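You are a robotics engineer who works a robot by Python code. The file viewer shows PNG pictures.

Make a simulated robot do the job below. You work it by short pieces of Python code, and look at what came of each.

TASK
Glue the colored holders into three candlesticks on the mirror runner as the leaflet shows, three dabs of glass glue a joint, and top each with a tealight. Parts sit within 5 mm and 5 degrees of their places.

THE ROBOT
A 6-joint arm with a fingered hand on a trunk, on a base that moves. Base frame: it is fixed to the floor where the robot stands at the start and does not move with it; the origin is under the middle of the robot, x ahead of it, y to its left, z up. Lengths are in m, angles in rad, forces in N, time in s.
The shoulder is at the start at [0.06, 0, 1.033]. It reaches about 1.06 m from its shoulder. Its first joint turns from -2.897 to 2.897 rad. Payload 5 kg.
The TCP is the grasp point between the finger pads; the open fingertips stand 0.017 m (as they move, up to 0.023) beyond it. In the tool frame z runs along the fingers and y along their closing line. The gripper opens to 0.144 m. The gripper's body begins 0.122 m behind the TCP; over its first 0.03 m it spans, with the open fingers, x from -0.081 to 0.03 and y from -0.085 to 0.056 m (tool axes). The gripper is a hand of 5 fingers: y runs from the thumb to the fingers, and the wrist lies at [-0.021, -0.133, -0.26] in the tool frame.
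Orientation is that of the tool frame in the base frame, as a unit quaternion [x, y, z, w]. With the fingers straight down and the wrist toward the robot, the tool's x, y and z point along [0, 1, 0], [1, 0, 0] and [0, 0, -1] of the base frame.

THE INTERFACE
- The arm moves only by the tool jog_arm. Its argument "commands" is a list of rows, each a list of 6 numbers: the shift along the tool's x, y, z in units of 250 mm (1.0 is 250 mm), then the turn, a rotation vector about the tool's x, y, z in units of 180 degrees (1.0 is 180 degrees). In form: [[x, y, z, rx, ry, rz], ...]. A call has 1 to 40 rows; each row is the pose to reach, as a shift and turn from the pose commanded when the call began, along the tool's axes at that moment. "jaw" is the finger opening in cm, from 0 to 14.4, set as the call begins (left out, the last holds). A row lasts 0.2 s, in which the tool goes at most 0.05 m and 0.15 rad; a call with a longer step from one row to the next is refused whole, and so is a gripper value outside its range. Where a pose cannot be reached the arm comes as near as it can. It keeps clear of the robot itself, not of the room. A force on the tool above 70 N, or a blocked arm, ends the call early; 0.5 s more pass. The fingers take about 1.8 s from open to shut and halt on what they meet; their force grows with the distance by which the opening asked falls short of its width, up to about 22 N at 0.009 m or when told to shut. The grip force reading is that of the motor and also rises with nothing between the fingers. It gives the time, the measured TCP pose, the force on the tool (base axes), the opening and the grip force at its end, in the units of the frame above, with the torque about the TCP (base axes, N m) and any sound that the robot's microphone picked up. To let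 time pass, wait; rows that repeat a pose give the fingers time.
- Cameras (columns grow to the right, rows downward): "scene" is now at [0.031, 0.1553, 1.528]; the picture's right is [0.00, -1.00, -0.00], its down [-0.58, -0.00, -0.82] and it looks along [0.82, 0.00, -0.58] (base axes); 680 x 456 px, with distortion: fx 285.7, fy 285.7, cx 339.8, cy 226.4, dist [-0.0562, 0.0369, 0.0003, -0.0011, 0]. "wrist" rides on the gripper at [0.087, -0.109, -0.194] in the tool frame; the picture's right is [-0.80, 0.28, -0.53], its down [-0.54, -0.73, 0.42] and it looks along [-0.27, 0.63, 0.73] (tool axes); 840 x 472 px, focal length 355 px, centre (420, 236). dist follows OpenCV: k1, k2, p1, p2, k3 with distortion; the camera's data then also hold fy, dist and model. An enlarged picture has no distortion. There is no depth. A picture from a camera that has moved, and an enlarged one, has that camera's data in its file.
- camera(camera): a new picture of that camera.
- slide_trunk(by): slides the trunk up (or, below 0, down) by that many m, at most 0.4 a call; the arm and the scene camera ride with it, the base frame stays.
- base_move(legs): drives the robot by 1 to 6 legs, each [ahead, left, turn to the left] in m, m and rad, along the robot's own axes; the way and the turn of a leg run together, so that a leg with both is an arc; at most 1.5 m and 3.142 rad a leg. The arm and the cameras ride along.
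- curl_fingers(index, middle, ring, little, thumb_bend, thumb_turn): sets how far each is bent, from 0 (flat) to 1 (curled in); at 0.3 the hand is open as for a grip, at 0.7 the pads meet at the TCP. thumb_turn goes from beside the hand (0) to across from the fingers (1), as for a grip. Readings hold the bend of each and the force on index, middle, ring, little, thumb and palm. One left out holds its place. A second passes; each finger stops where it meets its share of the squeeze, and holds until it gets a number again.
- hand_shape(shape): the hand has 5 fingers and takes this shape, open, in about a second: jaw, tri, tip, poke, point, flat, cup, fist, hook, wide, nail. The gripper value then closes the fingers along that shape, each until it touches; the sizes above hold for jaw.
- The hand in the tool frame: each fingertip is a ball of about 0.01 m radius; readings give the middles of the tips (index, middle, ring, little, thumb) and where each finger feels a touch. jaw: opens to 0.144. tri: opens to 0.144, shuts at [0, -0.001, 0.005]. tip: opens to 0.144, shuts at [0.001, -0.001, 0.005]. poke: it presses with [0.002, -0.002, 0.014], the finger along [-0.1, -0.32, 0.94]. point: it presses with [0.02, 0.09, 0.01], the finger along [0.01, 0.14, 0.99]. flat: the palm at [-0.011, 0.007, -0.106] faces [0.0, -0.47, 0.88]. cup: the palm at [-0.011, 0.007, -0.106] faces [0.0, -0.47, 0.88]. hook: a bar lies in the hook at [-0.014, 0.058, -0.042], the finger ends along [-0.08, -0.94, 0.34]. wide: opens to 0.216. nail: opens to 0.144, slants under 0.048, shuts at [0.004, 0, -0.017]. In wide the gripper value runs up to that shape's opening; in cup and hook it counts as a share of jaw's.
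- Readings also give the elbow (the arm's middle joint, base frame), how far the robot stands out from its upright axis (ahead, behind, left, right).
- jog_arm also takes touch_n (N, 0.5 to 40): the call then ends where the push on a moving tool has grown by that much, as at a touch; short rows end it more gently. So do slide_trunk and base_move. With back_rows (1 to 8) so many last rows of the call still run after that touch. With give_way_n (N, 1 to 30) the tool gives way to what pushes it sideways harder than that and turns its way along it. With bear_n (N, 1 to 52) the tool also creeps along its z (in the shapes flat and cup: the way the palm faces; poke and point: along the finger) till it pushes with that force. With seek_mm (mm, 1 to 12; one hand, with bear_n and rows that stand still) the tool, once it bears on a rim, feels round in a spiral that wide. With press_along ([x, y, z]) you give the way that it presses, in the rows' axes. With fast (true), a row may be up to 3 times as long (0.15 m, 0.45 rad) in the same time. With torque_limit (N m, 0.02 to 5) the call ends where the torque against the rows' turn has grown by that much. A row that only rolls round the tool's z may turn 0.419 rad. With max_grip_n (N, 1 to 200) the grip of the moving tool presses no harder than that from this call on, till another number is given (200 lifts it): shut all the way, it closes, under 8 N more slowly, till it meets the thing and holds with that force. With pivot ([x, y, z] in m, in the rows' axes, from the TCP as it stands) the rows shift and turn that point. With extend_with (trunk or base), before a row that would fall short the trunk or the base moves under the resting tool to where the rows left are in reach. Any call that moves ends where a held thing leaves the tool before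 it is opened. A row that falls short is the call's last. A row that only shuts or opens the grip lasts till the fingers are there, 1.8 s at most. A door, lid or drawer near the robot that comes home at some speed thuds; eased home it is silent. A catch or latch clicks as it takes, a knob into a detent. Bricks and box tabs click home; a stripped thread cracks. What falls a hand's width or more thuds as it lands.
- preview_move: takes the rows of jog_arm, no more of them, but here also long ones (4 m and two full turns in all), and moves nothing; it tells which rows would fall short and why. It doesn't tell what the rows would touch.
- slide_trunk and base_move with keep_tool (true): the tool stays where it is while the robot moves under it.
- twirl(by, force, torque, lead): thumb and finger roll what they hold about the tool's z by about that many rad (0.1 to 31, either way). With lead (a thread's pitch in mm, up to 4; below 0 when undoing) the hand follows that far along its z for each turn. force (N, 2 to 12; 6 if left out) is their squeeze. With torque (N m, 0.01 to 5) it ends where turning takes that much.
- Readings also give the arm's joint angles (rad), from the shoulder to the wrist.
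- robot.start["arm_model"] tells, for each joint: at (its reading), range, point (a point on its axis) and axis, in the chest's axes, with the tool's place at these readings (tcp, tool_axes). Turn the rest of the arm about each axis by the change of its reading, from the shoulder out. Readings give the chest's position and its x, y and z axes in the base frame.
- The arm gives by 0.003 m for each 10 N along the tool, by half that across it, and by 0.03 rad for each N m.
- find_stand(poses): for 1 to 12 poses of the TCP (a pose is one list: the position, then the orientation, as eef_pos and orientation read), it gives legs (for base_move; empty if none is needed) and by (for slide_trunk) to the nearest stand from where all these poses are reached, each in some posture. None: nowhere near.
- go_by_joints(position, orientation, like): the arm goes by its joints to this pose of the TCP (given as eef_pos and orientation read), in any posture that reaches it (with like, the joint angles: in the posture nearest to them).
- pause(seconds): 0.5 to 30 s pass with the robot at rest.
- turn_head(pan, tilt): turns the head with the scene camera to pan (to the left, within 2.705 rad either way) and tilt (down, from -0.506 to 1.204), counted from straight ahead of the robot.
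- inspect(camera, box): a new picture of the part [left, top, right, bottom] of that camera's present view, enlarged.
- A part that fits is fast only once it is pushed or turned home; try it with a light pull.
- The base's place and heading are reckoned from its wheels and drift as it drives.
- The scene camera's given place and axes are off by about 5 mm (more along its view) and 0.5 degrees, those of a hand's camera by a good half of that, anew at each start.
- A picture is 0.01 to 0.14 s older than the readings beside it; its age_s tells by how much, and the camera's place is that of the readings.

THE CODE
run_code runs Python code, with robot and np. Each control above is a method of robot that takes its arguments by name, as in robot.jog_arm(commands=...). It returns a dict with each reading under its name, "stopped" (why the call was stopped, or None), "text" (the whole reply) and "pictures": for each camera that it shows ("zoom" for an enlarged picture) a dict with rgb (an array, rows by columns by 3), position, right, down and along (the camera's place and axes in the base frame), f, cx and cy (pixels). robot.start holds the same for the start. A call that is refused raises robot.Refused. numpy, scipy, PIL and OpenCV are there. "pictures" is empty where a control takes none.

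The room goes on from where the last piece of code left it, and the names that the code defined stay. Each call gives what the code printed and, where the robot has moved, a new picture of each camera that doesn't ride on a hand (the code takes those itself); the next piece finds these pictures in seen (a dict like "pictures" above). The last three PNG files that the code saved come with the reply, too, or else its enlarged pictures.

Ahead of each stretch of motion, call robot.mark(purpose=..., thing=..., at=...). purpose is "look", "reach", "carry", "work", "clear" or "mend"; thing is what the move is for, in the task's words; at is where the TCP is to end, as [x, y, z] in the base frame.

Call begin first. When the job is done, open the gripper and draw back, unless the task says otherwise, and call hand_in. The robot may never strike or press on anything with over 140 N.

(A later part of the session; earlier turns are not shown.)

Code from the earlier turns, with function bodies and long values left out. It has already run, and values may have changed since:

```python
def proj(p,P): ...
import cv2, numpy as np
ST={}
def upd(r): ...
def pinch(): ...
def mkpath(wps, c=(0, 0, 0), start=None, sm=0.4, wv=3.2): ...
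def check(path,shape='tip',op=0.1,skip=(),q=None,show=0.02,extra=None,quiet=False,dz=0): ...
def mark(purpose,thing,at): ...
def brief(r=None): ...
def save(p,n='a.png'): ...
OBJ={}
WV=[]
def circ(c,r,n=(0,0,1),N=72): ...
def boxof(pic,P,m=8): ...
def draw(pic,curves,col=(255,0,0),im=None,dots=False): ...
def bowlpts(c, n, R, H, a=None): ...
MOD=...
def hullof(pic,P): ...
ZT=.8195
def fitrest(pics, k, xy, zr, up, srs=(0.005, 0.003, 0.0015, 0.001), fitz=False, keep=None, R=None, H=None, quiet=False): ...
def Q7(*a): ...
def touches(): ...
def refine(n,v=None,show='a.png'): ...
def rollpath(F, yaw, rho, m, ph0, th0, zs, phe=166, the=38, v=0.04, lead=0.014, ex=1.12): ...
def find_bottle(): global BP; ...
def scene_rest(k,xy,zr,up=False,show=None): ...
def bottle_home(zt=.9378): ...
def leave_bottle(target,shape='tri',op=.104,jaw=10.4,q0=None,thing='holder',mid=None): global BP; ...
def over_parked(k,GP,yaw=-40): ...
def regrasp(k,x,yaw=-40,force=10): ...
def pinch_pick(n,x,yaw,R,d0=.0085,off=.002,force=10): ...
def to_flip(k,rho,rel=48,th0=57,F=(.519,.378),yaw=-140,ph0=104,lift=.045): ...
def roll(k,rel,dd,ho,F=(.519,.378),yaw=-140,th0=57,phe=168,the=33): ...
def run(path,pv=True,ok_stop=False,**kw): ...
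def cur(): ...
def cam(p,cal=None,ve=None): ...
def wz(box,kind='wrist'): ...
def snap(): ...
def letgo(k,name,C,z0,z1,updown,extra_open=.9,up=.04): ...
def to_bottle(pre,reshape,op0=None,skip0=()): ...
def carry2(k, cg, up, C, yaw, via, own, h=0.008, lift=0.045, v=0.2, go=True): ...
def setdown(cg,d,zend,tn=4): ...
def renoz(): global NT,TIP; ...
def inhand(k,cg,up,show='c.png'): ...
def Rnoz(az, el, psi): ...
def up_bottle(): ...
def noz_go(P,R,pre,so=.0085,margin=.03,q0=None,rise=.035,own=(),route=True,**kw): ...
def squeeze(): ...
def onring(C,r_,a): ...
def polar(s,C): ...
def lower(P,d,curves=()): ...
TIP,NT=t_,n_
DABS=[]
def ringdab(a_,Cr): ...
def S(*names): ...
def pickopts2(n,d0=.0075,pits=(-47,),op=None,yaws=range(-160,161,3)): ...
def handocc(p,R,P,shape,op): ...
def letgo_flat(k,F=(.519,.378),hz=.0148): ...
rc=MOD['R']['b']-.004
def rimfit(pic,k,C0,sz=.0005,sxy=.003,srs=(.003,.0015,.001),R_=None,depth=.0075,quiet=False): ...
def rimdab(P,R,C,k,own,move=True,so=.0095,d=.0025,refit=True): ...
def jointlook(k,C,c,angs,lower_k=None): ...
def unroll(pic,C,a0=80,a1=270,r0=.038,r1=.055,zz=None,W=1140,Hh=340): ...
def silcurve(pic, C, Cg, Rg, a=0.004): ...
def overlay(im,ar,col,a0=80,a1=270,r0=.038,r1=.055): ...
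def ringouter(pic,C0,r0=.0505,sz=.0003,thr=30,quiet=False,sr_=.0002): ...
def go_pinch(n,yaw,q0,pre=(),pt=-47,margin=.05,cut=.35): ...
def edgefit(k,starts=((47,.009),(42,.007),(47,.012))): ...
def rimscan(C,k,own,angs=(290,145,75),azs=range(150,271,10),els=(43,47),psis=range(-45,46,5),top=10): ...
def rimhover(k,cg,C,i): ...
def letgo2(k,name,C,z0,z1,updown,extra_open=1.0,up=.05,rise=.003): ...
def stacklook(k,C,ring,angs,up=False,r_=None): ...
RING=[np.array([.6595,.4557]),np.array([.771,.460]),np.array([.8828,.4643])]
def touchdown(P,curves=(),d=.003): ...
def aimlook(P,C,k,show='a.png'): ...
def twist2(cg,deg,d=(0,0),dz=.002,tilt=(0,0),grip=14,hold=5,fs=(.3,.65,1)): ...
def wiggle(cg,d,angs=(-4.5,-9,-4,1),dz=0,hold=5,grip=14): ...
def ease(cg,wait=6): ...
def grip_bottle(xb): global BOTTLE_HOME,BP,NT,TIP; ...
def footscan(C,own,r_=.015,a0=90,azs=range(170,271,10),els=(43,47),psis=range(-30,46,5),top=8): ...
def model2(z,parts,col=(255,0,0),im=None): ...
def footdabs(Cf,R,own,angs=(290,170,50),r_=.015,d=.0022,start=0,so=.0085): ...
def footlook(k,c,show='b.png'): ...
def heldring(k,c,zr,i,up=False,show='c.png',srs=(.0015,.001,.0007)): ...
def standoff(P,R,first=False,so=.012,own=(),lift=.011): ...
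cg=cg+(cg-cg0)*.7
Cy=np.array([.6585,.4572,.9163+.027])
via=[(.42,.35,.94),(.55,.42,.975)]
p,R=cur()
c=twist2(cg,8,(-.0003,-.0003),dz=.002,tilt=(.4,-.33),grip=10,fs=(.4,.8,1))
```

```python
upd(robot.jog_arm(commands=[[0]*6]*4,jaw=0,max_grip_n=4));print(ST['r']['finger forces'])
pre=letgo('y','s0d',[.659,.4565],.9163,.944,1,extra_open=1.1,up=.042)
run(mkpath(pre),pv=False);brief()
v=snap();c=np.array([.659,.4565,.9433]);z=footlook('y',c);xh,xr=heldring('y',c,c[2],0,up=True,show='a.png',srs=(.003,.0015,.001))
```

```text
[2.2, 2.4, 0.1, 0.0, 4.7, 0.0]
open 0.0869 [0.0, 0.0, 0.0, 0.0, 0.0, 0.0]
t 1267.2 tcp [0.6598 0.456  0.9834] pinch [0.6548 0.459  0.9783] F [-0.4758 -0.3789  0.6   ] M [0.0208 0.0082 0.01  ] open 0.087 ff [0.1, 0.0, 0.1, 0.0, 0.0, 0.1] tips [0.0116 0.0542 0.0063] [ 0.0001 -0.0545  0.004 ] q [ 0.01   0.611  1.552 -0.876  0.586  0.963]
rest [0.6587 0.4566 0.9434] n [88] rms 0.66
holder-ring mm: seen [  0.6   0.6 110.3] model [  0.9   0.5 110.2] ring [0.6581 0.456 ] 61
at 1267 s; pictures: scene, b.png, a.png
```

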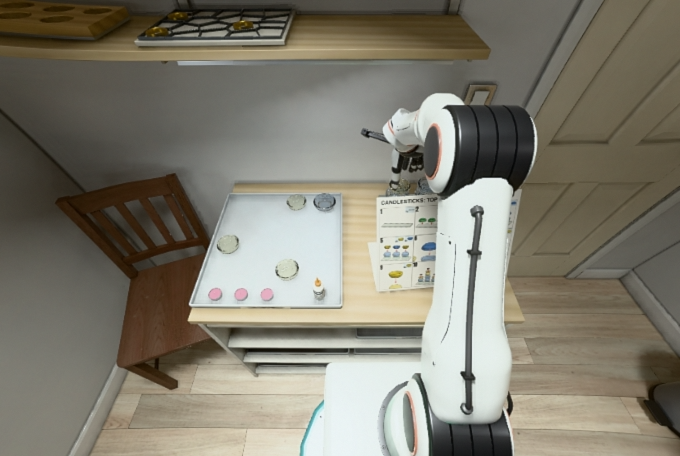

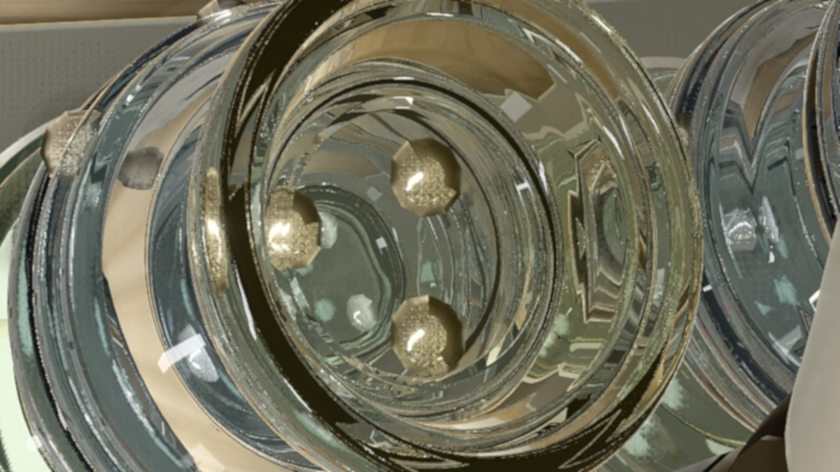

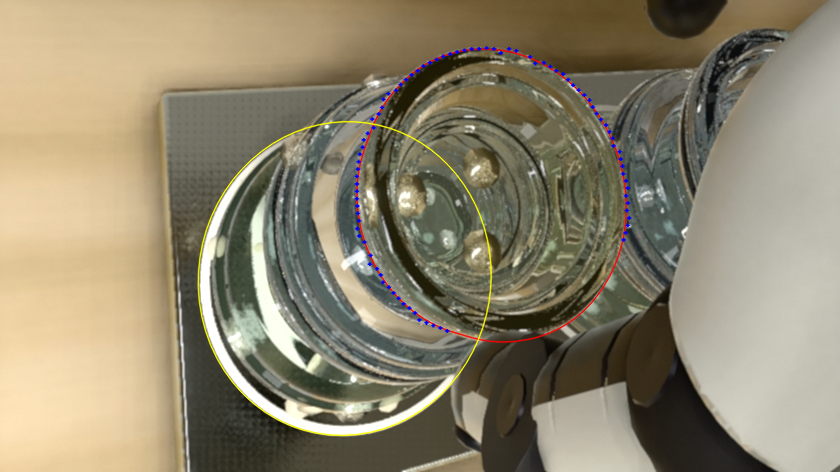

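```python
OBJ['s0d'][:2]=[.6594,.4565];k='b'
fw=rollpath((.519,.378),-140,MOD['R'][k]-.002,.005,104,57,ZT-.001,lead=.008,phe=168,the=33)
st=(fw[0][0]-fw[0][1]@pinch(),fw[0][1]);pa=mkpath(fw,np.array([0,-.002,.005]),start=st,sm=.2)
o=check(pa,'tip',.083,q=Q7(-.45,1.3,.9,-1.6,2,2.8),show=.04)
assert min(v[0] for k_,v in o['best'].items() if k_!='table')>.006
G,Rg=go_pinch('b2',52,Q7(-.41,.89,1.67,-2.73,.52,1.6),cut=.45)
x=refine('b2');sv=robot.inspect(camera='scene',box=[370,180,530,300])['pictures']['zoom'];save(sv['rgb'],'b.png')
```

```text
rows 10 ikerr 0.0000 maxdq 0.10 q_end [-0.42  1.24  0.94 -1.23  1.9   2.66] |q6|min 1.90 {'table': (0.0048, 'itip', 9), 'leaflet': (0.0315, 'mPIP', 9), 'mirror': (0.026, 'itip', 0), 'trayrim': (0.0109, 'lDIP', 9)}
rows 6 ikerr 0.0000 maxdq 0.14 q_end [-0.22  0.64  1.64 -1.68  0.51  1.2 ] |q6|min 0.51 {}
rows 10 ikerr 0.0000 maxdq 0.14 q_end [-0.41  0.82  1.69 -2.67  0.48  1.56] |q6|min 0.43 {'b2': (0.0194, 'ttip', 9)}
t 1272.9 tcp [0.3793 0.4641 0.883 ] pinch [0.3819 0.4665 0.8796] F [-0.6761  0.7435 -0.1   ] M [ 0.0357 -0.0052 -0.02  ] open 0.0995 ff [0.1, 0.1, 0.1, 0.0, 0.0, 0.1] tips [-0.0004  0.0589  0.006 ] [ 0.0006 -0.06    0.0038] q [-0.41   0.826  1.682 -2.646  0.48   1.541]
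rest [0.3859 0.4662 0.8556] n [116] rms 0.56
shift mm [2.5 0.7 2.1]
at 1273 s; pictures: scene, a.png, b.png
```

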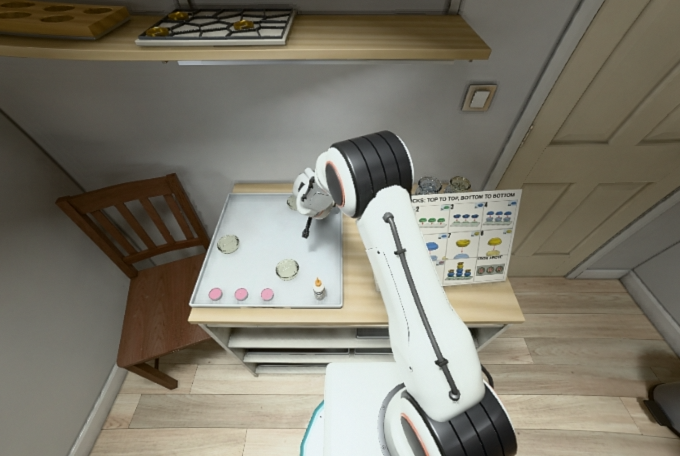

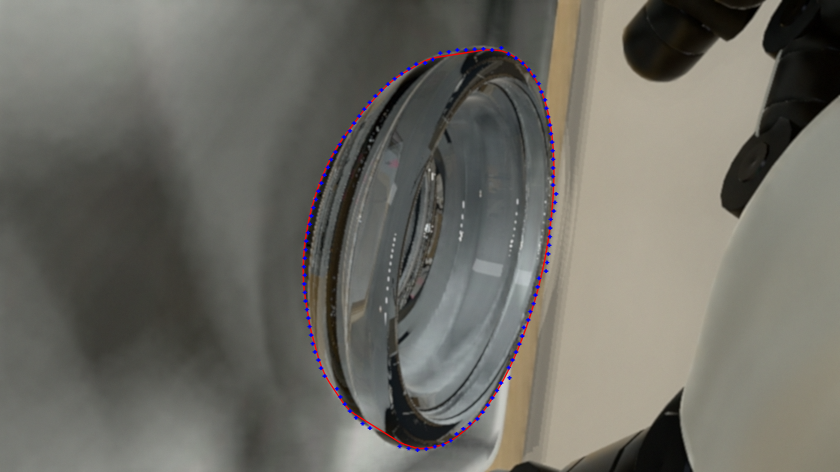

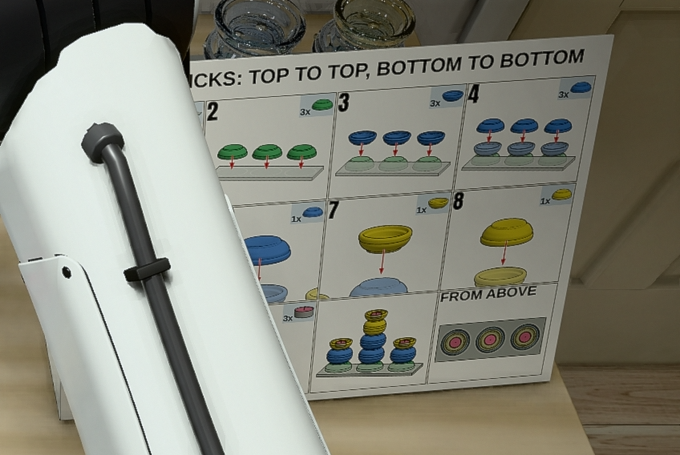

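```python
G=pinch_pick('b2',np.array([.3853,.4659,.8548]),52,Rg,d0=.0072)
tc=touches();span=tc[0][1]-tc[-1][1];print('span',span)
if span>.083:
    del OBJ['b2'];to_flip(k,MOD['R'][k]-.002);brief();E_=edgefit(k,((46,.009),(46,.007),(46,.011)))
```

```text
rows 5 ikerr 0.0000 maxdq 0.04 q_end [-0.41  0.88  1.67 -2.73  0.52  1.6 ] |q6|min 0.49 {'trayrim': (0.0057, 'itip', 4)}
t 1275.8 tcp [0.382  0.4622 0.8518] pinch [0.3849 0.4636 0.848 ] F [-0.2229  0.2008 -0.5   ] M [-0.0141 -0.0007 -0.01  ] open 0.0793 ff [7.9, 0.1, 0.1, 0.0, 7.7, 0.1] tips [0.0012 0.0495 0.0055] [ 0.0003 -0.0524  0.004 ] q [-0.405  0.883  1.674 -2.737  0.52   1.607]
  > mean force: [0.13, 0.27, 0.0]
  > touch: [[0.0011, 0.0425, 0.0057], -, -, -, [0.0, -0.0431, 0.0039]]
aimed [0.3841 0.4643 0.8476]
span 0.08560000000000001
rows 27 ikerr 0.0000 maxdq 0.14 q_end [-0.44  1.24  0.96 -1.52  1.97  2.82] |q6|min 0.54 {}
rows 32 ikerr 0.0000 maxdq 0.14 q_end [-0.45  1.33  0.9  -1.59  2.01  2.9 ] |q6|min 0.48 {}
t 1283.4 tcp [0.5523 0.4047 0.8717] pinch [0.5544 0.4085 0.8692] F [-0.3494 -0.0891 -1.6   ] M [-0.0357  0.0052 -0.02  ] open 0.0786 ff [10.1, 0.0, 0.1, 0.1, 10.0, 0.0] tips [0.     0.0492 0.0054] [ 0.0003 -0.0524  0.004 ] q [-0.452  1.323  0.908 -1.58   2.002  2.906]
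  > touch: [[0.0006, 0.0422, 0.0056], -, -, -, [0.0005, -0.0426, 0.0038]]
held: off pinch mm [0.048  0.0647 1.0465] rel 44.5 side 0.6 rim centre [0.5488 0.4032 0.8682] mouth [-0.7448 -0.6385 -0.194 ] n 74 rms 0.53
   depth 0.0082 hinge 0.0007
held: off pinch mm [-1.3386  0.064  -0.4039] rel 44.5 side 0.7 rim centre [0.5488 0.4032 0.8682] mouth [-0.7445 -0.6386 -0.1946] n 72 rms 0.52
   depth 0.0082 hinge 0.0007
held: off pinch mm [ 1.5838 -0.2434  1.9024] rel 44.7 side 0.9 rim centre [0.5483 0.4031 0.8686] mouth [-0.7411 -0.6415 -0.1981] n 74 rms 0.52
   depth 0.0085 hinge 0.0002
at 1283 s; pictures: scene, a.png
```

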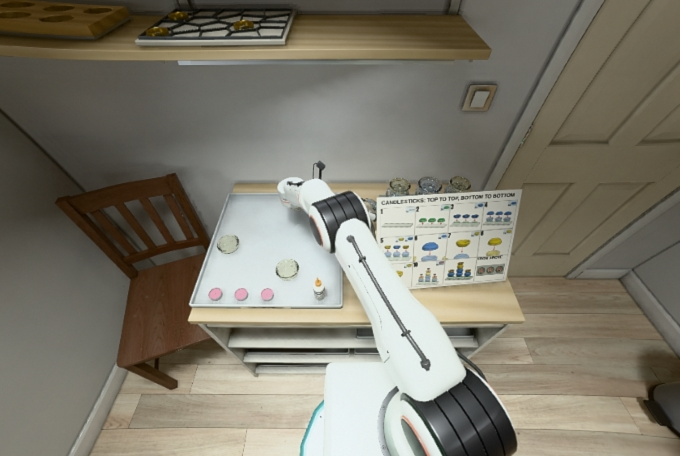

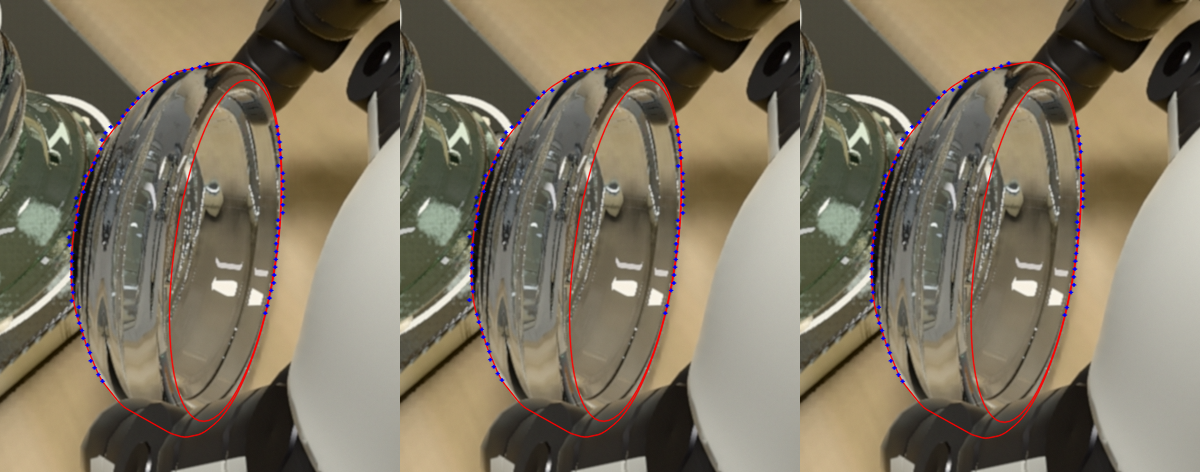

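```python
cw,nw=roll(k,*E_[0]);print(cw,nw)
assert nw[2]<-.92 and min(ST['r']['finger forces'][0],ST['r']['finger forces'][4])>4
up=letgo_flat(k,hz=.0145 if ST['r']['opening']>.069 else .05)
v=snap();z=wz([330,230,480,400]);x,im=fitrest([z],k,(.517,.378),ZT,False,srs=(.004,.002,.001),H=.027);save(im[0],'c.png')
assert np.linalg.norm(x[:2]-[.517,.378])<.005
OBJ['gp']=[x[0],x[1],MOD['R'][k],ZT,ZT+.028,-1]
to_bottle([up],True);brief()
GP=scene_rest(k,x,ZT,show='b.png');print(GP)
xb,im=find_bottle();save(im,'a.png')
```

```text
rows 10 ikerr 0.0000 maxdq 0.08 q_end [-0.42  1.24  0.94 -1.23  1.9   2.66] |q6|min 1.90 {'table': (0.0044, 'itip', 9), 'trayrim': (0.0096, 'lDIP', 5)}
t 1286.6 tcp [0.5169 0.375  0.8388] pinch [0.518  0.3783 0.8347] F [ 0.2003 -1.1224  0.3   ] M [ 0.023  -0.0342  0.    ] open 0.0719 ff [9.4, 0.1, 0.1, 0.0, 9.4, 0.1] tips [0.0002 0.0454 0.0061] [ 0.0004 -0.049   0.004 ] q [-0.421  1.243  0.934 -1.234  1.908  2.651]
  > touch: [[0.0014, 0.0424, 0.0054], -, -, -, [0.0012, -0.0423, 0.0034]]
held: off pinch mm [ 1.2158 -0.241  -1.8656] rel 132.3 side -0.4 rim centre [0.5163 0.3772 0.8289] mouth [-0.1971 -0.1595 -0.9673] n 46 rms 0.37
[0.5163 0.3772 0.8289] [-0.1971 -0.1595 -0.9673]
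t 1289.1 tcp [0.5166 0.3744 0.8374] pinch [0.5181 0.3767 0.8334] F [-0.0148  0.2825 -0.3   ] M [-0.0141 -0.0007  0.01  ] open 0.0987 ff [0.0, 0.0, 0.1, 0.0, 0.0, 0.0] tips [0.0013 0.0591 0.006 ] [-0.0013 -0.0606  0.0036] q [-0.422  1.248  0.93  -1.232  1.908  2.653]
  > mean force: [-0.02, -0.04, 0.04]
rest [0.5165 0.3779 0.8195] n [62] rms 0.63
rows 28 ikerr 0.0000 maxdq 0.12 q_end [-0.94  0.75  1.49 -1.12  1.76 -0.15] |q6|min 1.76 {'gp': (0.0142, 'ttip', 0)}
rows 26 ikerr 0.0000 maxdq 0.11 q_end [-1.39  0.86  2.09 -1.37  1.68 -2.45] |q6|min 1.53 {}
t 1302.5 tcp [0.3723 0.025  0.9011] pinch [0.3725 0.0321 0.9055] F [ 0.4458 -0.4015  0.6   ] M [ 0.0134  0.0149 -0.02  ] open 0.0646 ff [0.0, 0.0, 0.1, 0.1, 0.1, 0.1] tips [0.0131 0.0419 0.0056] [ 0.0002 -0.044   0.0043] q [-1.388  0.864  2.093 -1.367  1.674 -2.447]
rest [0.5178 0.3774 0.8195] n [120] rms 0.61
[0.5178 0.3774 0.8195]
bottle [0.3809 0.0864 0.9376] shift mm [-0.3  1.8] 80
at 1303 s; pictures: scene, c.png, b.png, a.png
```

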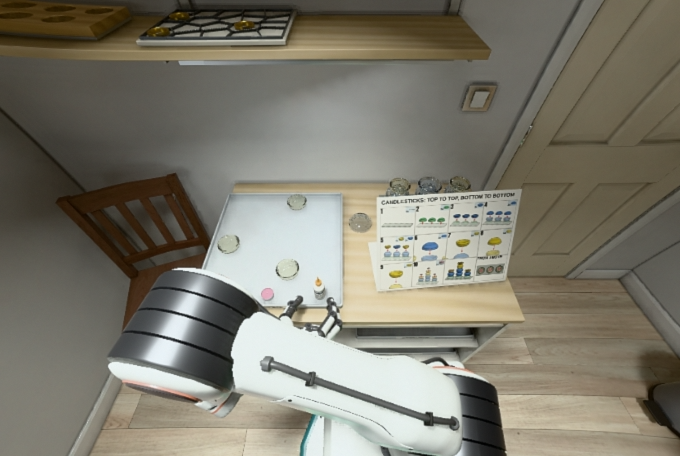

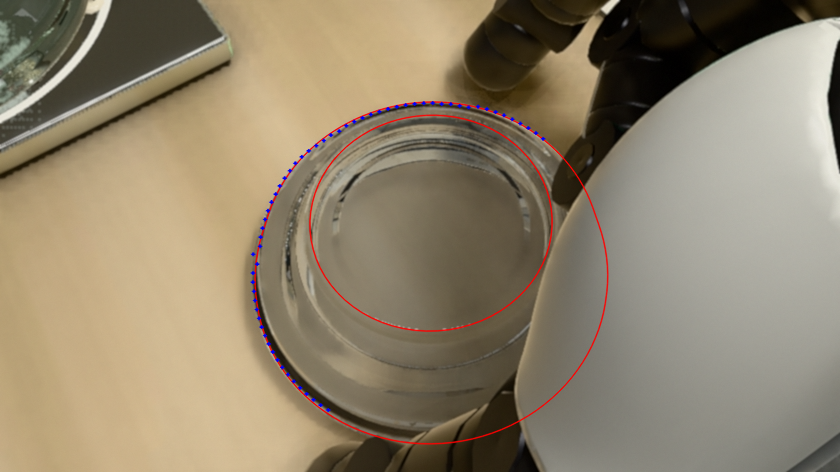

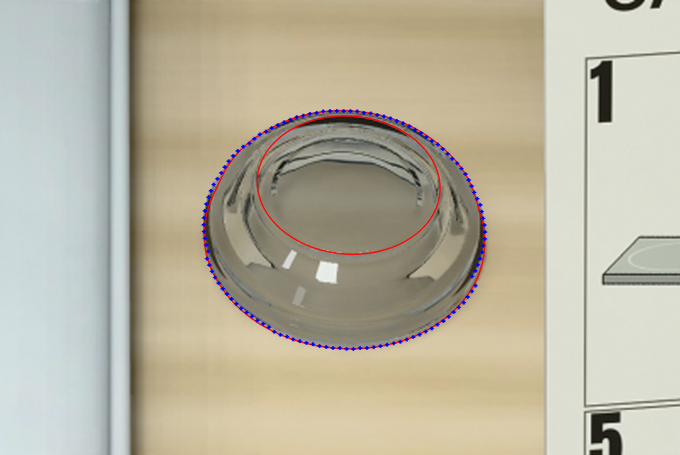

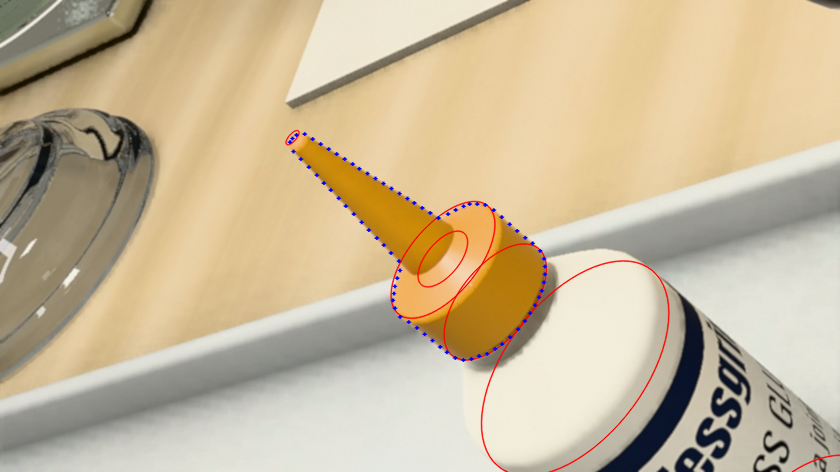

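```python
cb=np.array([0,-.0028,.005]);im=grip_bottle(xb);save(im,'a.png');GLO=4 if ST['r']['finger forces'][4]<5.5 else 3.5
Cb=np.array([.7693,.460,.943]);res=rimscan(Cb,'b',('s1d',),angs=(298,142,98),top=14,azs=range(170,251,10),psis=range(-35,31,5))
```

```text
off in tool mm [-1.1 -0.5 -1.2]
t 1306.5 tcp [0.384  0.0824 0.8697] pinch [0.3807 0.0896 0.8736] F [-0.9217  0.0226  0.6   ] M [-0.0067 -0.0074 -0.01  ] open 0.0295 ff [2.1, 1.7, 0.1, 0.0, 3.8, 0.0] tips [0.0119 0.0195 0.0056] [ 0.     -0.0284  0.0038] q [-1.248  0.96   2.03  -1.487  1.623 -2.414]
  > mean force: [-0.05, 0.07, 0.21]
  > touch: [[0.0117, 0.0124, 0.0034], [-0.0124, 0.0132, 0.0064], -, -, [0.0, -0.0187, 0.0043]]
nozzle tip [ 0.0649 -0.0029 -0.023 ] e 21.3 side -0.3 n 80 rms 0.33 world [0.3811 0.0848 0.9384]
   ((0.026, 170, 47, -30, 13, 198, [-0.0, 0.9, 1.4, -1.9, 1.3, 0.5]), 0.013)
   ((0.0244, 170, 47, -25, 15, 193, [-0.0, 0.9, 1.3, -1.8, 1.3, 0.4]), 0.014)
   ((0.0242, 180, 47, -25, 15, 203, [-0.0, 0.8, 1.5, -1.9, 1.1, 0.5]), 0.014)
   ((0.0232, 190, 47, -20, 16, 209, [-0.0, 0.8, 1.6, -2.0, 1.0, 0.5]), 0.015)
   ((0.0225, 180, 47, -20, 16, 199, [-0.0, 0.9, 1.4, -1.8, 1.2, 0.4]), 0.015)
   ((0.0225, 170, 47, -35, 12, 202, [-0.0, 0.8, 1.5, -2.0, 1.2, 0.7]), 0.011)
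   ((0.0221, 170, 43, -30, 17, 198, [-0.0, 0.8, 1.5, -1.9, 1.2, 0.6]), 0.016)
   ((0.0214, 190, 47, -15, 17, 204, [-0.0, 0.9, 1.4, -1.9, 1.1, 0.3]), 0.016)
   ((0.0208, 170, 43, -35, 15, 202, [-0.0, 0.8, 1.6, -2.0, 1.1, 0.7]), 0.014)
   ((0.0204, 200, 47, -10, 18, 209, [-0.0, 0.8, 1.5, -1.9, 1.0, 0.3]), 0.017)
   ((0.0204, 170, 43, -25, 19, 194, [-0.0, 0.9, 1.3, -1.8, 1.2, 0.4]), 0.017)
   ((0.0202, 180, 43, -25, 19, 204, [0.0, 0.8, 1.5, -1.9, 1.1, 0.5]), 0.017)
   ((0.019, 190, 43, -20, 20, 209, [0.0, 0.8, 1.5, -1.9, 0.9, 0.5]), 0.018)
   ((0.0189, 170, 47, -20, 16, 189, [-0.0, 1.0, 1.2, -1.8, 1.4, 0.2]), 0.015)
at 1307 s; pictures: scene, a.png
```

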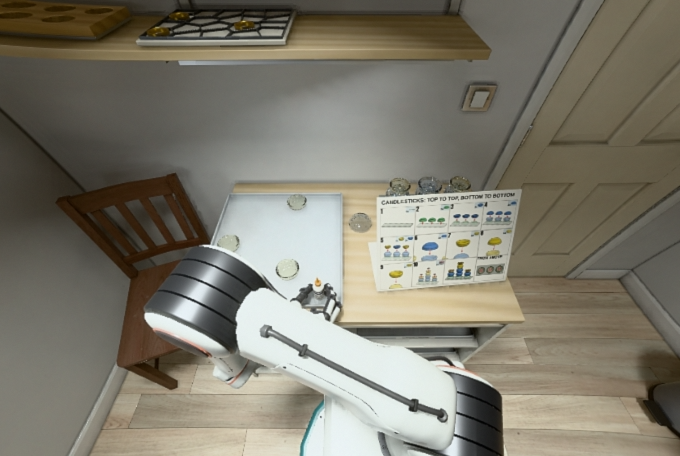

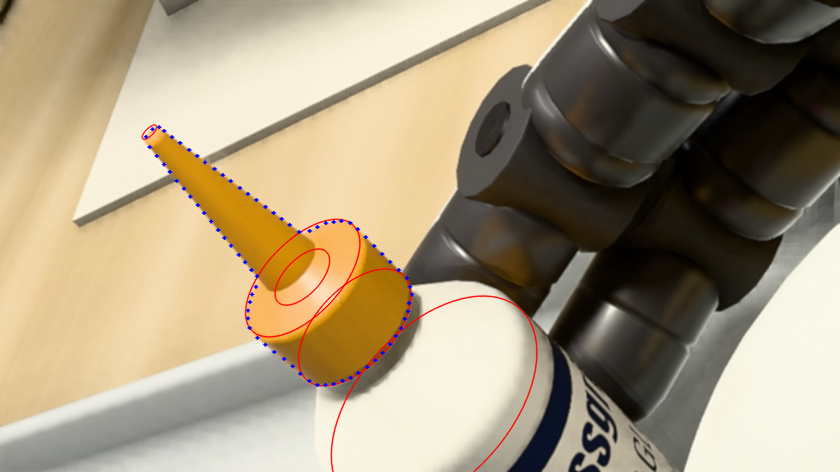

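```python
lib='''
def rimends(C,k,angs=(303,125)):
    v=WV[-1];ims=[];Rk=MOD['R'][k]
    for a_ in angs:
        uv=proj(cam(v),onring(C,Rk-.004,a_))[0];zz=wz([uv[0]-30,uv[1]-24,uv[0]+30,uv[1]+24]);ims.append(draw(zz,[hullof(zz,bowlpts(C,[0,0,1],Rk,.027)),circ(C,Rk-.004)])[:,100:740])
    save(np.hstack(ims),'b.png');z=wz(boxof(v,bowlpts(C,[0,0,1],Rk,.027),8));save(draw(z,[hullof(z,bowlpts(C,[0,0,1],Rk,.027)),circ(C,Rk-.004)]),'a.png');return z
'''
open('/workdir/lib80.py','w').write(lib);exec(lib)
R=Rnoz(200,47,-10);ANG=(297,142,96);P=onring(Cb,rc,ANG[0])
mark('carry','glass glue bottle',P-R@(TIP+NT*.01))
noz_go(P,R,pre=up_bottle(),margin=.04,rise=.045,own=('s1d',),so=.0105);brief()
v=snap();renoz();xr,E=ringouter(v,np.r_[RING[1],.833],sz=.003)
z=wz(boxof(v,bowlpts(Cb,[0,0,1],MOD['R']['b'],.027),8));xc,ic=rimfit(z,'b',Cb,sz=.001,sxy=.0015);z=rimends(xc,'b')
```

```text
rows 37 ikerr 0.0000 maxdq 0.14 q_end [ 0.    0.82  1.49 -1.88  0.99  0.31] |q6|min 0.98 {}
t 1315.1 tcp [0.8346 0.4474 0.9999] pinch [0.8378 0.4413 0.9942] F [ 0.6171  0.3863 -1.    ] M [-0.0015  0.0282 -0.02  ] open 0.0273 ff [2.0, 1.9, 0.0, 0.0, 3.7, 0.0] tips [0.0119 0.0209 0.006 ] [-0.0002 -0.0293  0.0045] q [-0.002  0.813  1.497 -1.88   0.986  0.312]
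  > touch: [[0.0108, 0.0124, 0.0043], [-0.0113, 0.0127, 0.0069], -, -, [0.0002, -0.0194, 0.004]]
nozzle tip [ 0.0653 -0.0029 -0.0226] e 20.9 side 0.2 n 80 rms 0.31 world [0.7919 0.4278 0.9489]
ring outer [0.7695 0.4608 0.8337 0.0505] n 53 rms 0.20
rim [0.768  0.4615 0.9446] shift [-1.3  1.5  1.6] n 79 rms px 2.00
at 1315 s; pictures: scene, b.png, a.png
```

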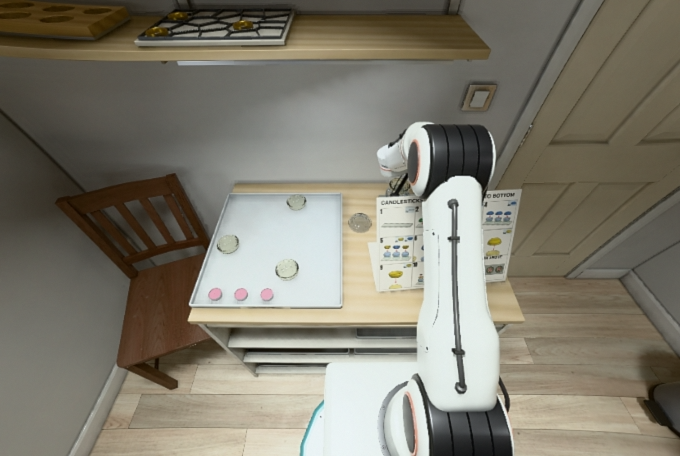

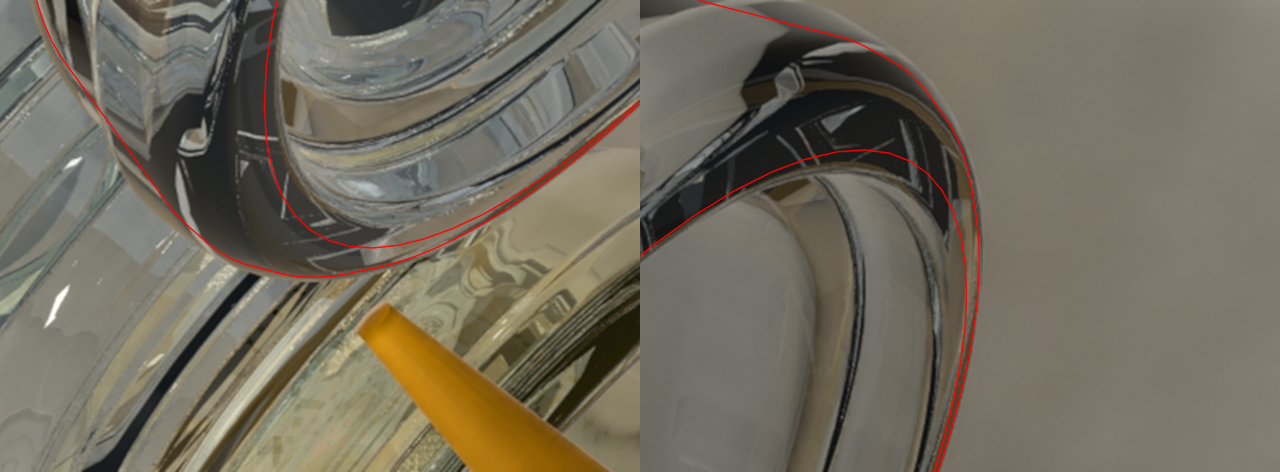

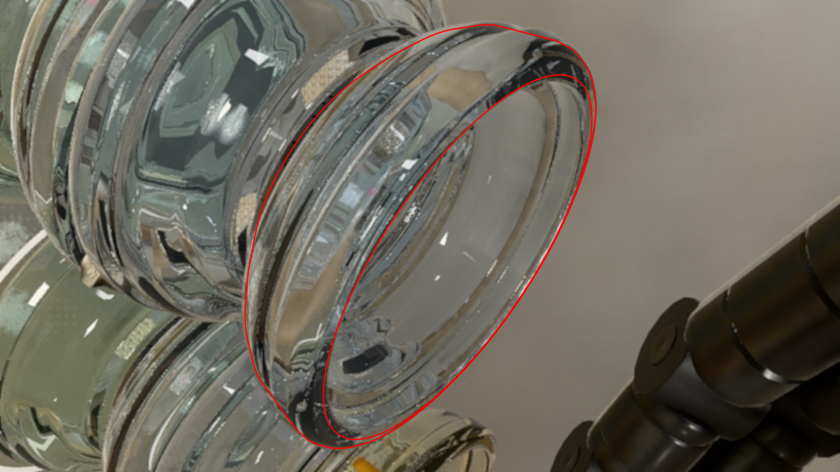

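```python
Cb=np.array([.768,.4615,.9439]);DABS.clear();mark('work','glass glue on blue holder',cur()[0])
im1,s,P=rimdab(onring(Cb,rc+.0007,ANG[0]+1),R,Cb,'b',('s1d',),move=False,d=.0024,refit=False);save(im1,'b.png')
if s is not None:
    P=onring(Cb,rc+.0004,ANG[1]);standoff(P,R,False,so=.0095,own=('s1d',));squeeze();z=aimlook(P,Cb,'b')
```

```text
nozzle tip [ 0.065  -0.0026 -0.0228] e 21.1 side 0.5 n 80 rms 0.32 world [0.7916 0.4283 0.949 ]
  off axis mm [-0.1 -0.4  0.3]
t 1317.0 tip-P [ 3.  -0.4  1. ] F [-0.15, -0.19, -0.63]
  dab seen, area 3861 off mm [ 1.2 -1.1  0. ]
  r 41.6 angle -61
nozzle tip [ 0.0643 -0.0038 -0.0242] e 22.1 side -0.4 n 80 rms 0.29 world [0.74   0.4874 0.953 ]
L 12.7  r 42.9 angle 148
at 1320 s; pictures: scene, b.png, a.png
```

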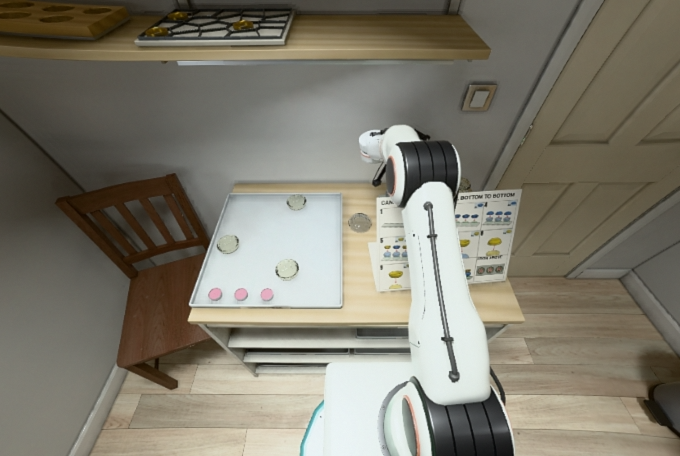

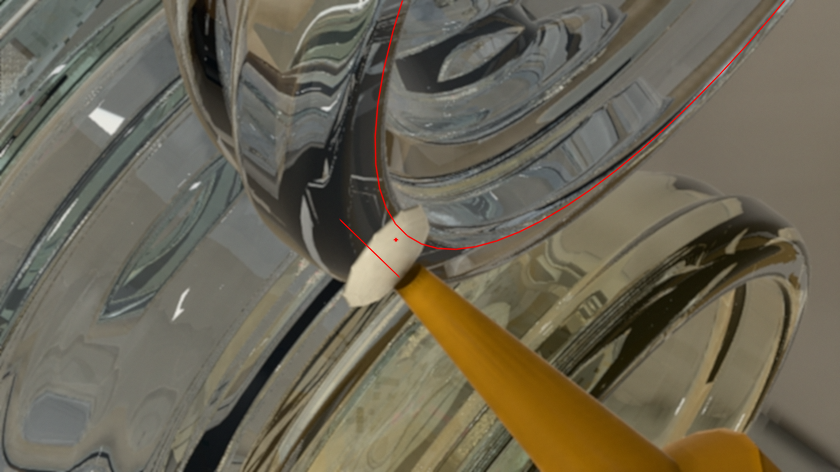

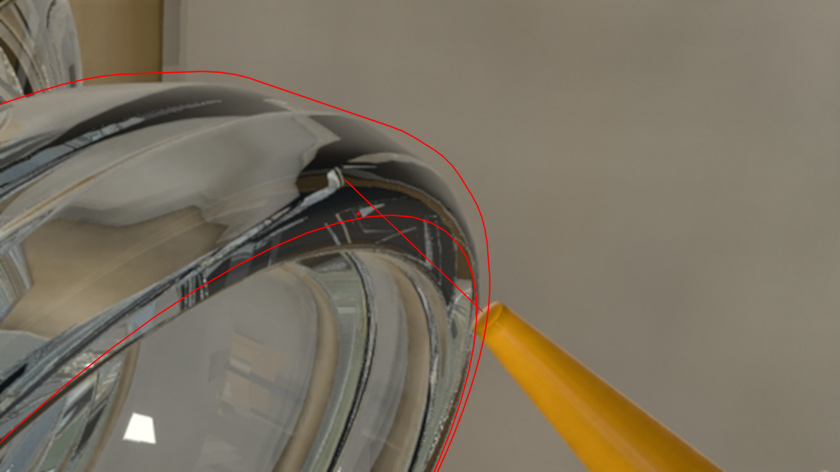

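```python
dl=np.array([.0005,-.0008,-.0002]);P=onring(Cb,rc+.0003,143)+dl
im,s,z=touchdown(P,[circ(Cb+dl,rc)],d=.0022);save(im,'b.png')
if s is not None:
    polar(s,Cb+dl);Cb2=Cb+dl*.7;P=onring(Cb2,rc+.0003,ANG[2]);standoff(P,R,False,so=.0095,own=('s1d',),lift=.009);squeeze();z=aimlook(P,Cb2,'b')
```

```text
off axis mm [ 3.  -0.6 -2.5]
t 1320.6 tip-P [1.8 0.9 0.3] F [-0.3, -0.14, -0.67]
  dab seen, area 4333 off mm [0.9 0.  0. ]
  r 38.9 angle 142
nozzle tip [ 0.0644 -0.0024 -0.024 ] e 22.3 side 0.8 n 80 rms 0.30 world [0.7724 0.5036 0.9512]
L 10.2  r 40.6 angle 94
at 1323 s; pictures: scene, b.png, a.png
```

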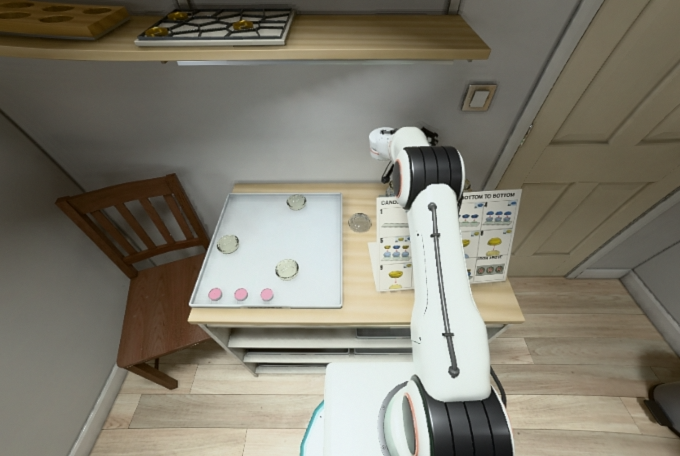

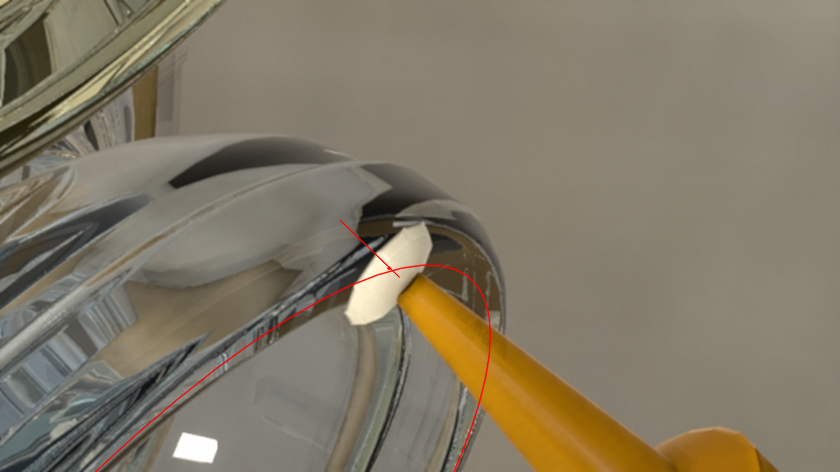

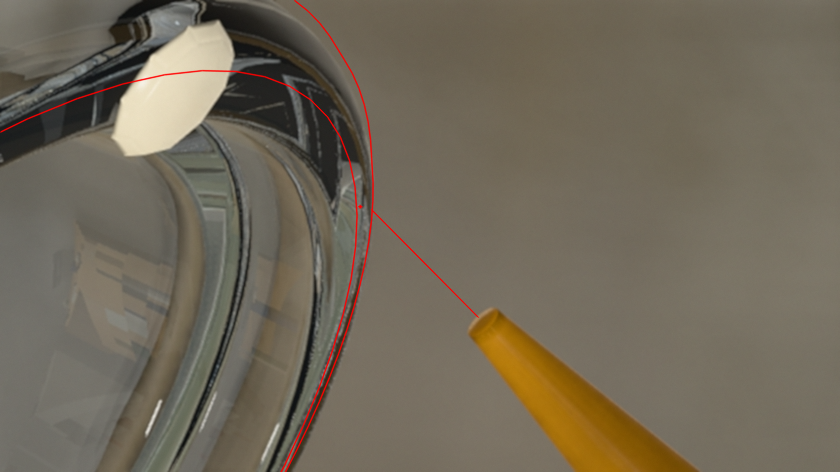

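```python
dl2=np.array([.0004,-.0007,.0002]);P=onring(Cb2,rc+.0004,96)+dl2
im,s,z=touchdown(P,[circ(Cb2+dl2,rc)],d=.0026);save(im,'b.png')
if s is not None: polar(s,Cb2+dl2)
```

```text
off axis mm [-0.5 -1.5  0.9]
t 1324.0 tip-P [1.9 0.9 2.4] F [0.09, -0.1, -0.12]
  no dab seen
at 1324 s; pictures: scene, b.png
```

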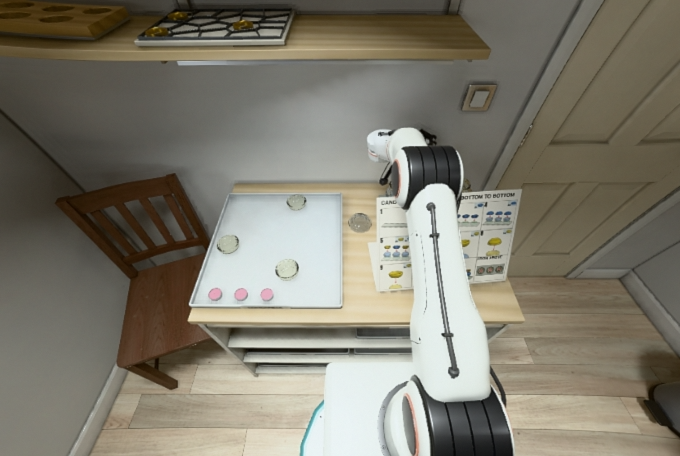

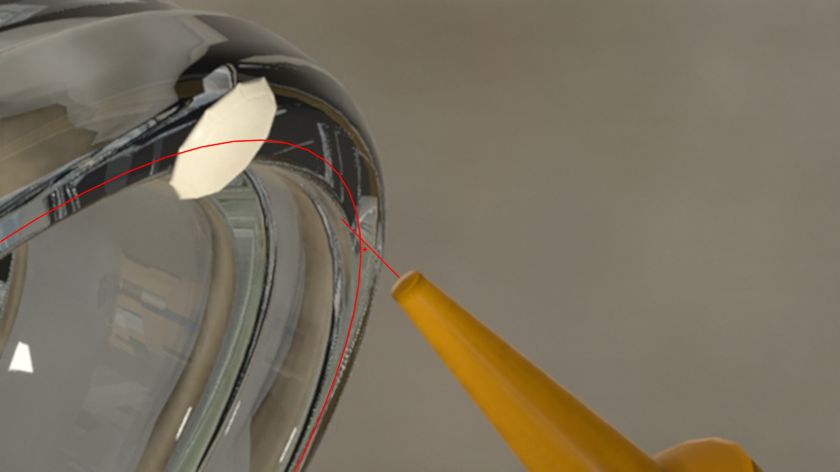

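```python
p,R_=cur();n=R_@NT;im,s,z=lower(P,n*.002,[circ(Cb2+dl2,rc)]);save(im,'b.png')
if s is not None: polar(s,Cb2+dl2)
```

```text
t 1324.7 tip-P [-0.3  0.7 -0.1]
  dab seen, area 4109 off mm [-3.7 -1.5  0. ]
  r 38.8 angle 102
at 1325 s; pictures: scene, b.png
```

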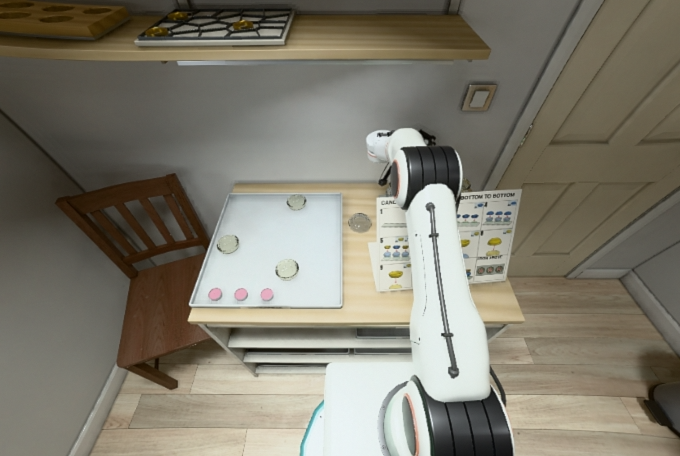

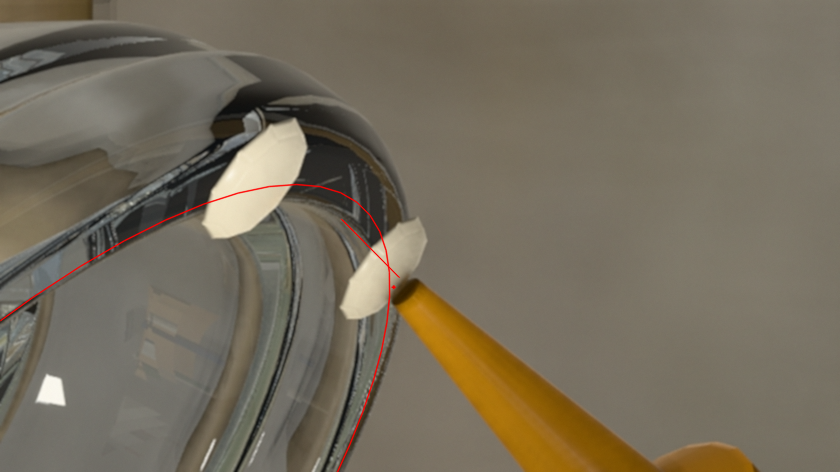

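```python
bottle_home()
leave_bottle(over_parked('b',GP+[.001,.0005,0]),op=.0976,jaw=9.8,thing='blue holder');brief()
v=snap();z=wz(boxof(v,bowlpts(np.r_[GP[:2],ZT],[0,0,-1],MOD['R']['b'],.027),10));x,im=fitrest([z],'b',GP[:2],ZT,False,srs=(.003,.0015,.001),H=.027);save(im[0],'a.png');print('since',ST['r']['time']-DABS[0])
assert np.linalg.norm(x[:2]-GP[:2])<.005
x[:2]+=[-.0004,-.0001]
cg=regrasp('b',x)
if ST['r']['finger forces'][4]<7: upd(robot.jog_arm(commands=[[0]*6]*2,jaw=0,max_grip_n=10));brief()
snap();cg0=inhand('b',cg,False);cg=cg0+(cg0-cg)*.6;print(cg)
Cb=np.array([.7693,.4602,.9428]);via=[(.545,.395,.935),(.59,.42,.975),(.68,.45,.982)]
pa=carry2('b',cg,False,Cb,-40,via,'s1d',go=False)
```

```text
stop: stopped in row 3: the force on the tool changed by as much a
bottle tip [0.38   0.0845 0.9391] t 1333.3
rows 46 ikerr 0.0000 maxdq 0.19 q_end [-0.28  0.69  1.74 -1.29  0.7   1.72] |q6|min 0.30 {}
t 1346.5 tcp [0.5169 0.3779 0.8746] pinch [0.5111 0.3816 0.8692] F [0.4163 0.1634 0.4   ] M [ 0.0007 -0.0141 -0.01  ] open 0.0994 ff [0.0, 0.0, 0.0, 0.1, 0.0, 0.1] tips [0.0135 0.0593 0.0057] [ 0.0002 -0.0612  0.005 ] q [-0.281  0.691  1.745 -1.295  0.707  1.716]
rest [0.5196 0.3777 0.8195] n [91] rms 0.57
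since 29.5
t 1350.1 tcp [0.5186 0.3755 0.8377] pinch [0.5128 0.3778 0.8332] F [-0.2451  0.6245  0.8   ] M [0.0045 0.0498 0.02  ] open 0.0757 ff [3.0, 4.7, 0.0, 0.1, 8.0, 0.0] tips [0.0117 0.0474 0.0045] [ 0.0001 -0.0514  0.0044] q [-0.278  0.759  1.737 -1.356  0.668  1.817]
  > mean force: [-0.24, -0.09, 0.48]
  > touch: [[0.0116, 0.0383, 0.0075], [-0.0102, 0.0389, 0.0079], -, -, [0.0005, -0.0438, 0.0072]]
cg model [0.0009 0.0019 0.0182] seen [ 0.0003 -0.0019  0.0182] touch y -0.002100000000000001
[ 0.0004 -0.0011  0.0182]
rows 9 ikerr 0.0000 maxdq 0.17 q_end [ 0.14  0.65  1.46 -0.82  0.64  0.88] |q6|min 0.64 {'leaflet': (0.0266, 'side3', 0), 's1d': (0.0275, 'held', 8), 's0d': (0.0211, 'mtip', 3)}
rows 3 ikerr 0.0000 maxdq 0.02 q_end [ 0.16  0.69  1.46 -0.83  0.6   0.91] |q6|min 0.60 {}
at 1350 s; pictures: scene, a.png, c.png
```

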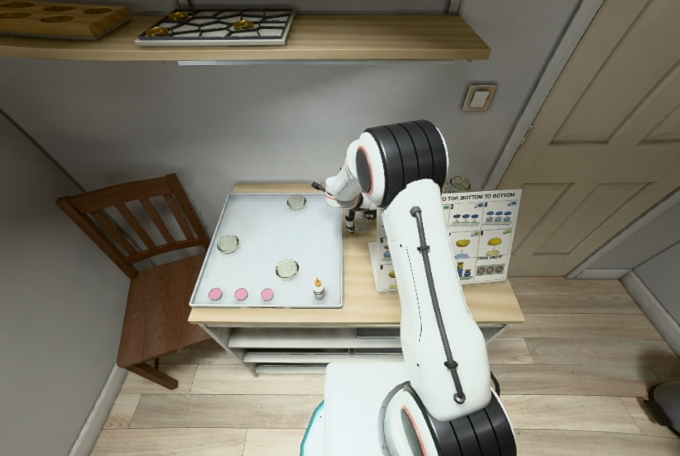

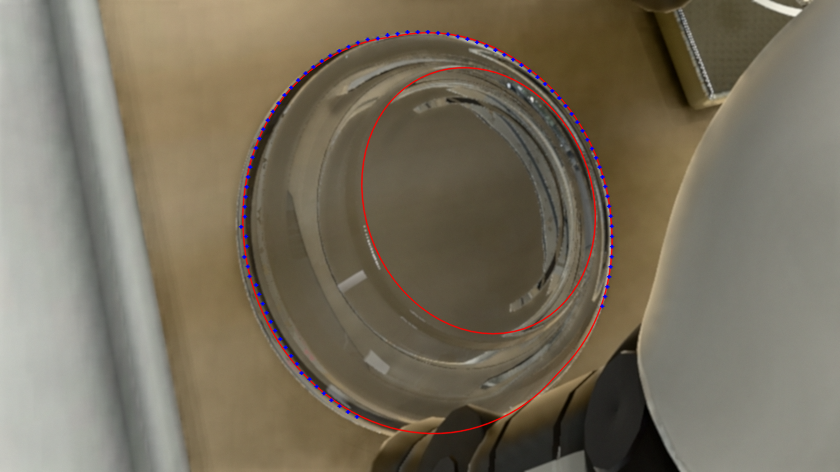

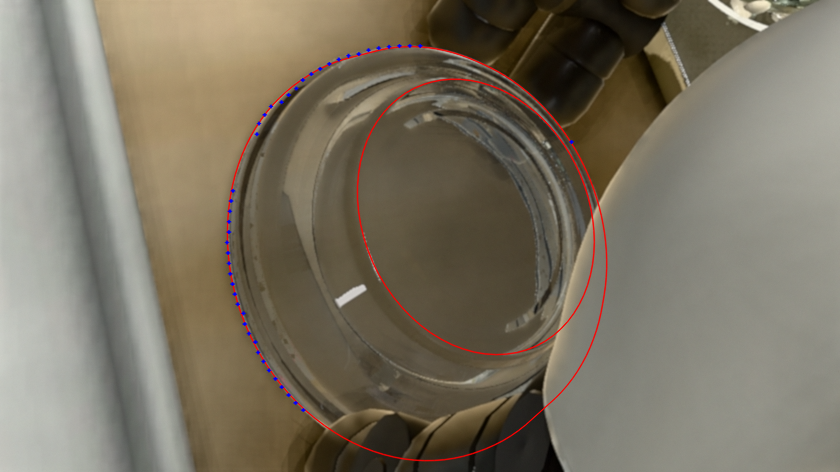

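```python
cg=np.array([.0003,-.0019,.0182])
carry2('b',cg,False,Cb,-40,via,'s1d',h=.009);brief()
c,xh,xl=rimhover('b',cg,Cb,1)
xr,E=ringouter(WV[-1],np.r_[RING[1],.833])
```

```text
rows 9 ikerr 0.0000 maxdq 0.17 q_end [ 0.14  0.66  1.46 -0.82  0.64  0.88] |q6|min 0.64 {'leaflet': (0.0267, 'side3', 0), 's1d': (0.0283, 'held', 8), 's0d': (0.021, 'mtip', 3)}
rows 3 ikerr 0.0000 maxdq 0.02 q_end [ 0.16  0.69  1.45 -0.83  0.6   0.9 ] |q6|min 0.60 {}
t 1354.1 tcp [0.7682 0.4613 0.969 ] pinch [0.7618 0.4638 0.9637] F [-0.0148  0.2825 -1.4   ] M [ 0.0208  0.0082 -0.01  ] open 0.0741 ff [3.0, 5.4, 0.1, 0.0, 8.7, 0.0] tips [0.013  0.0469 0.0062] [ 0.0001 -0.0514  0.0044] q [ 0.159  0.688  1.461 -0.845  0.595  0.922]
  > touch: [[0.0123, 0.0394, 0.0084], [-0.0097, 0.0378, 0.0072], -, -, [0.0003, -0.0432, 0.0066]]
held by model [0.767  0.4604 0.9518] since 37.1
rest [0.7679 0.4612 0.9518] n [8] rms 0.14
rest [0.7677 0.4592 0.9428] n [12] rms 0.52
held-lower mm: seen [0.2 1.9] model [-2.3  0.2]
ring outer [0.7698 0.4592 0.833  0.0506] n 52 rms 0.26
at 1354 s; pictures: scene, a.png, b.png, c.png
```

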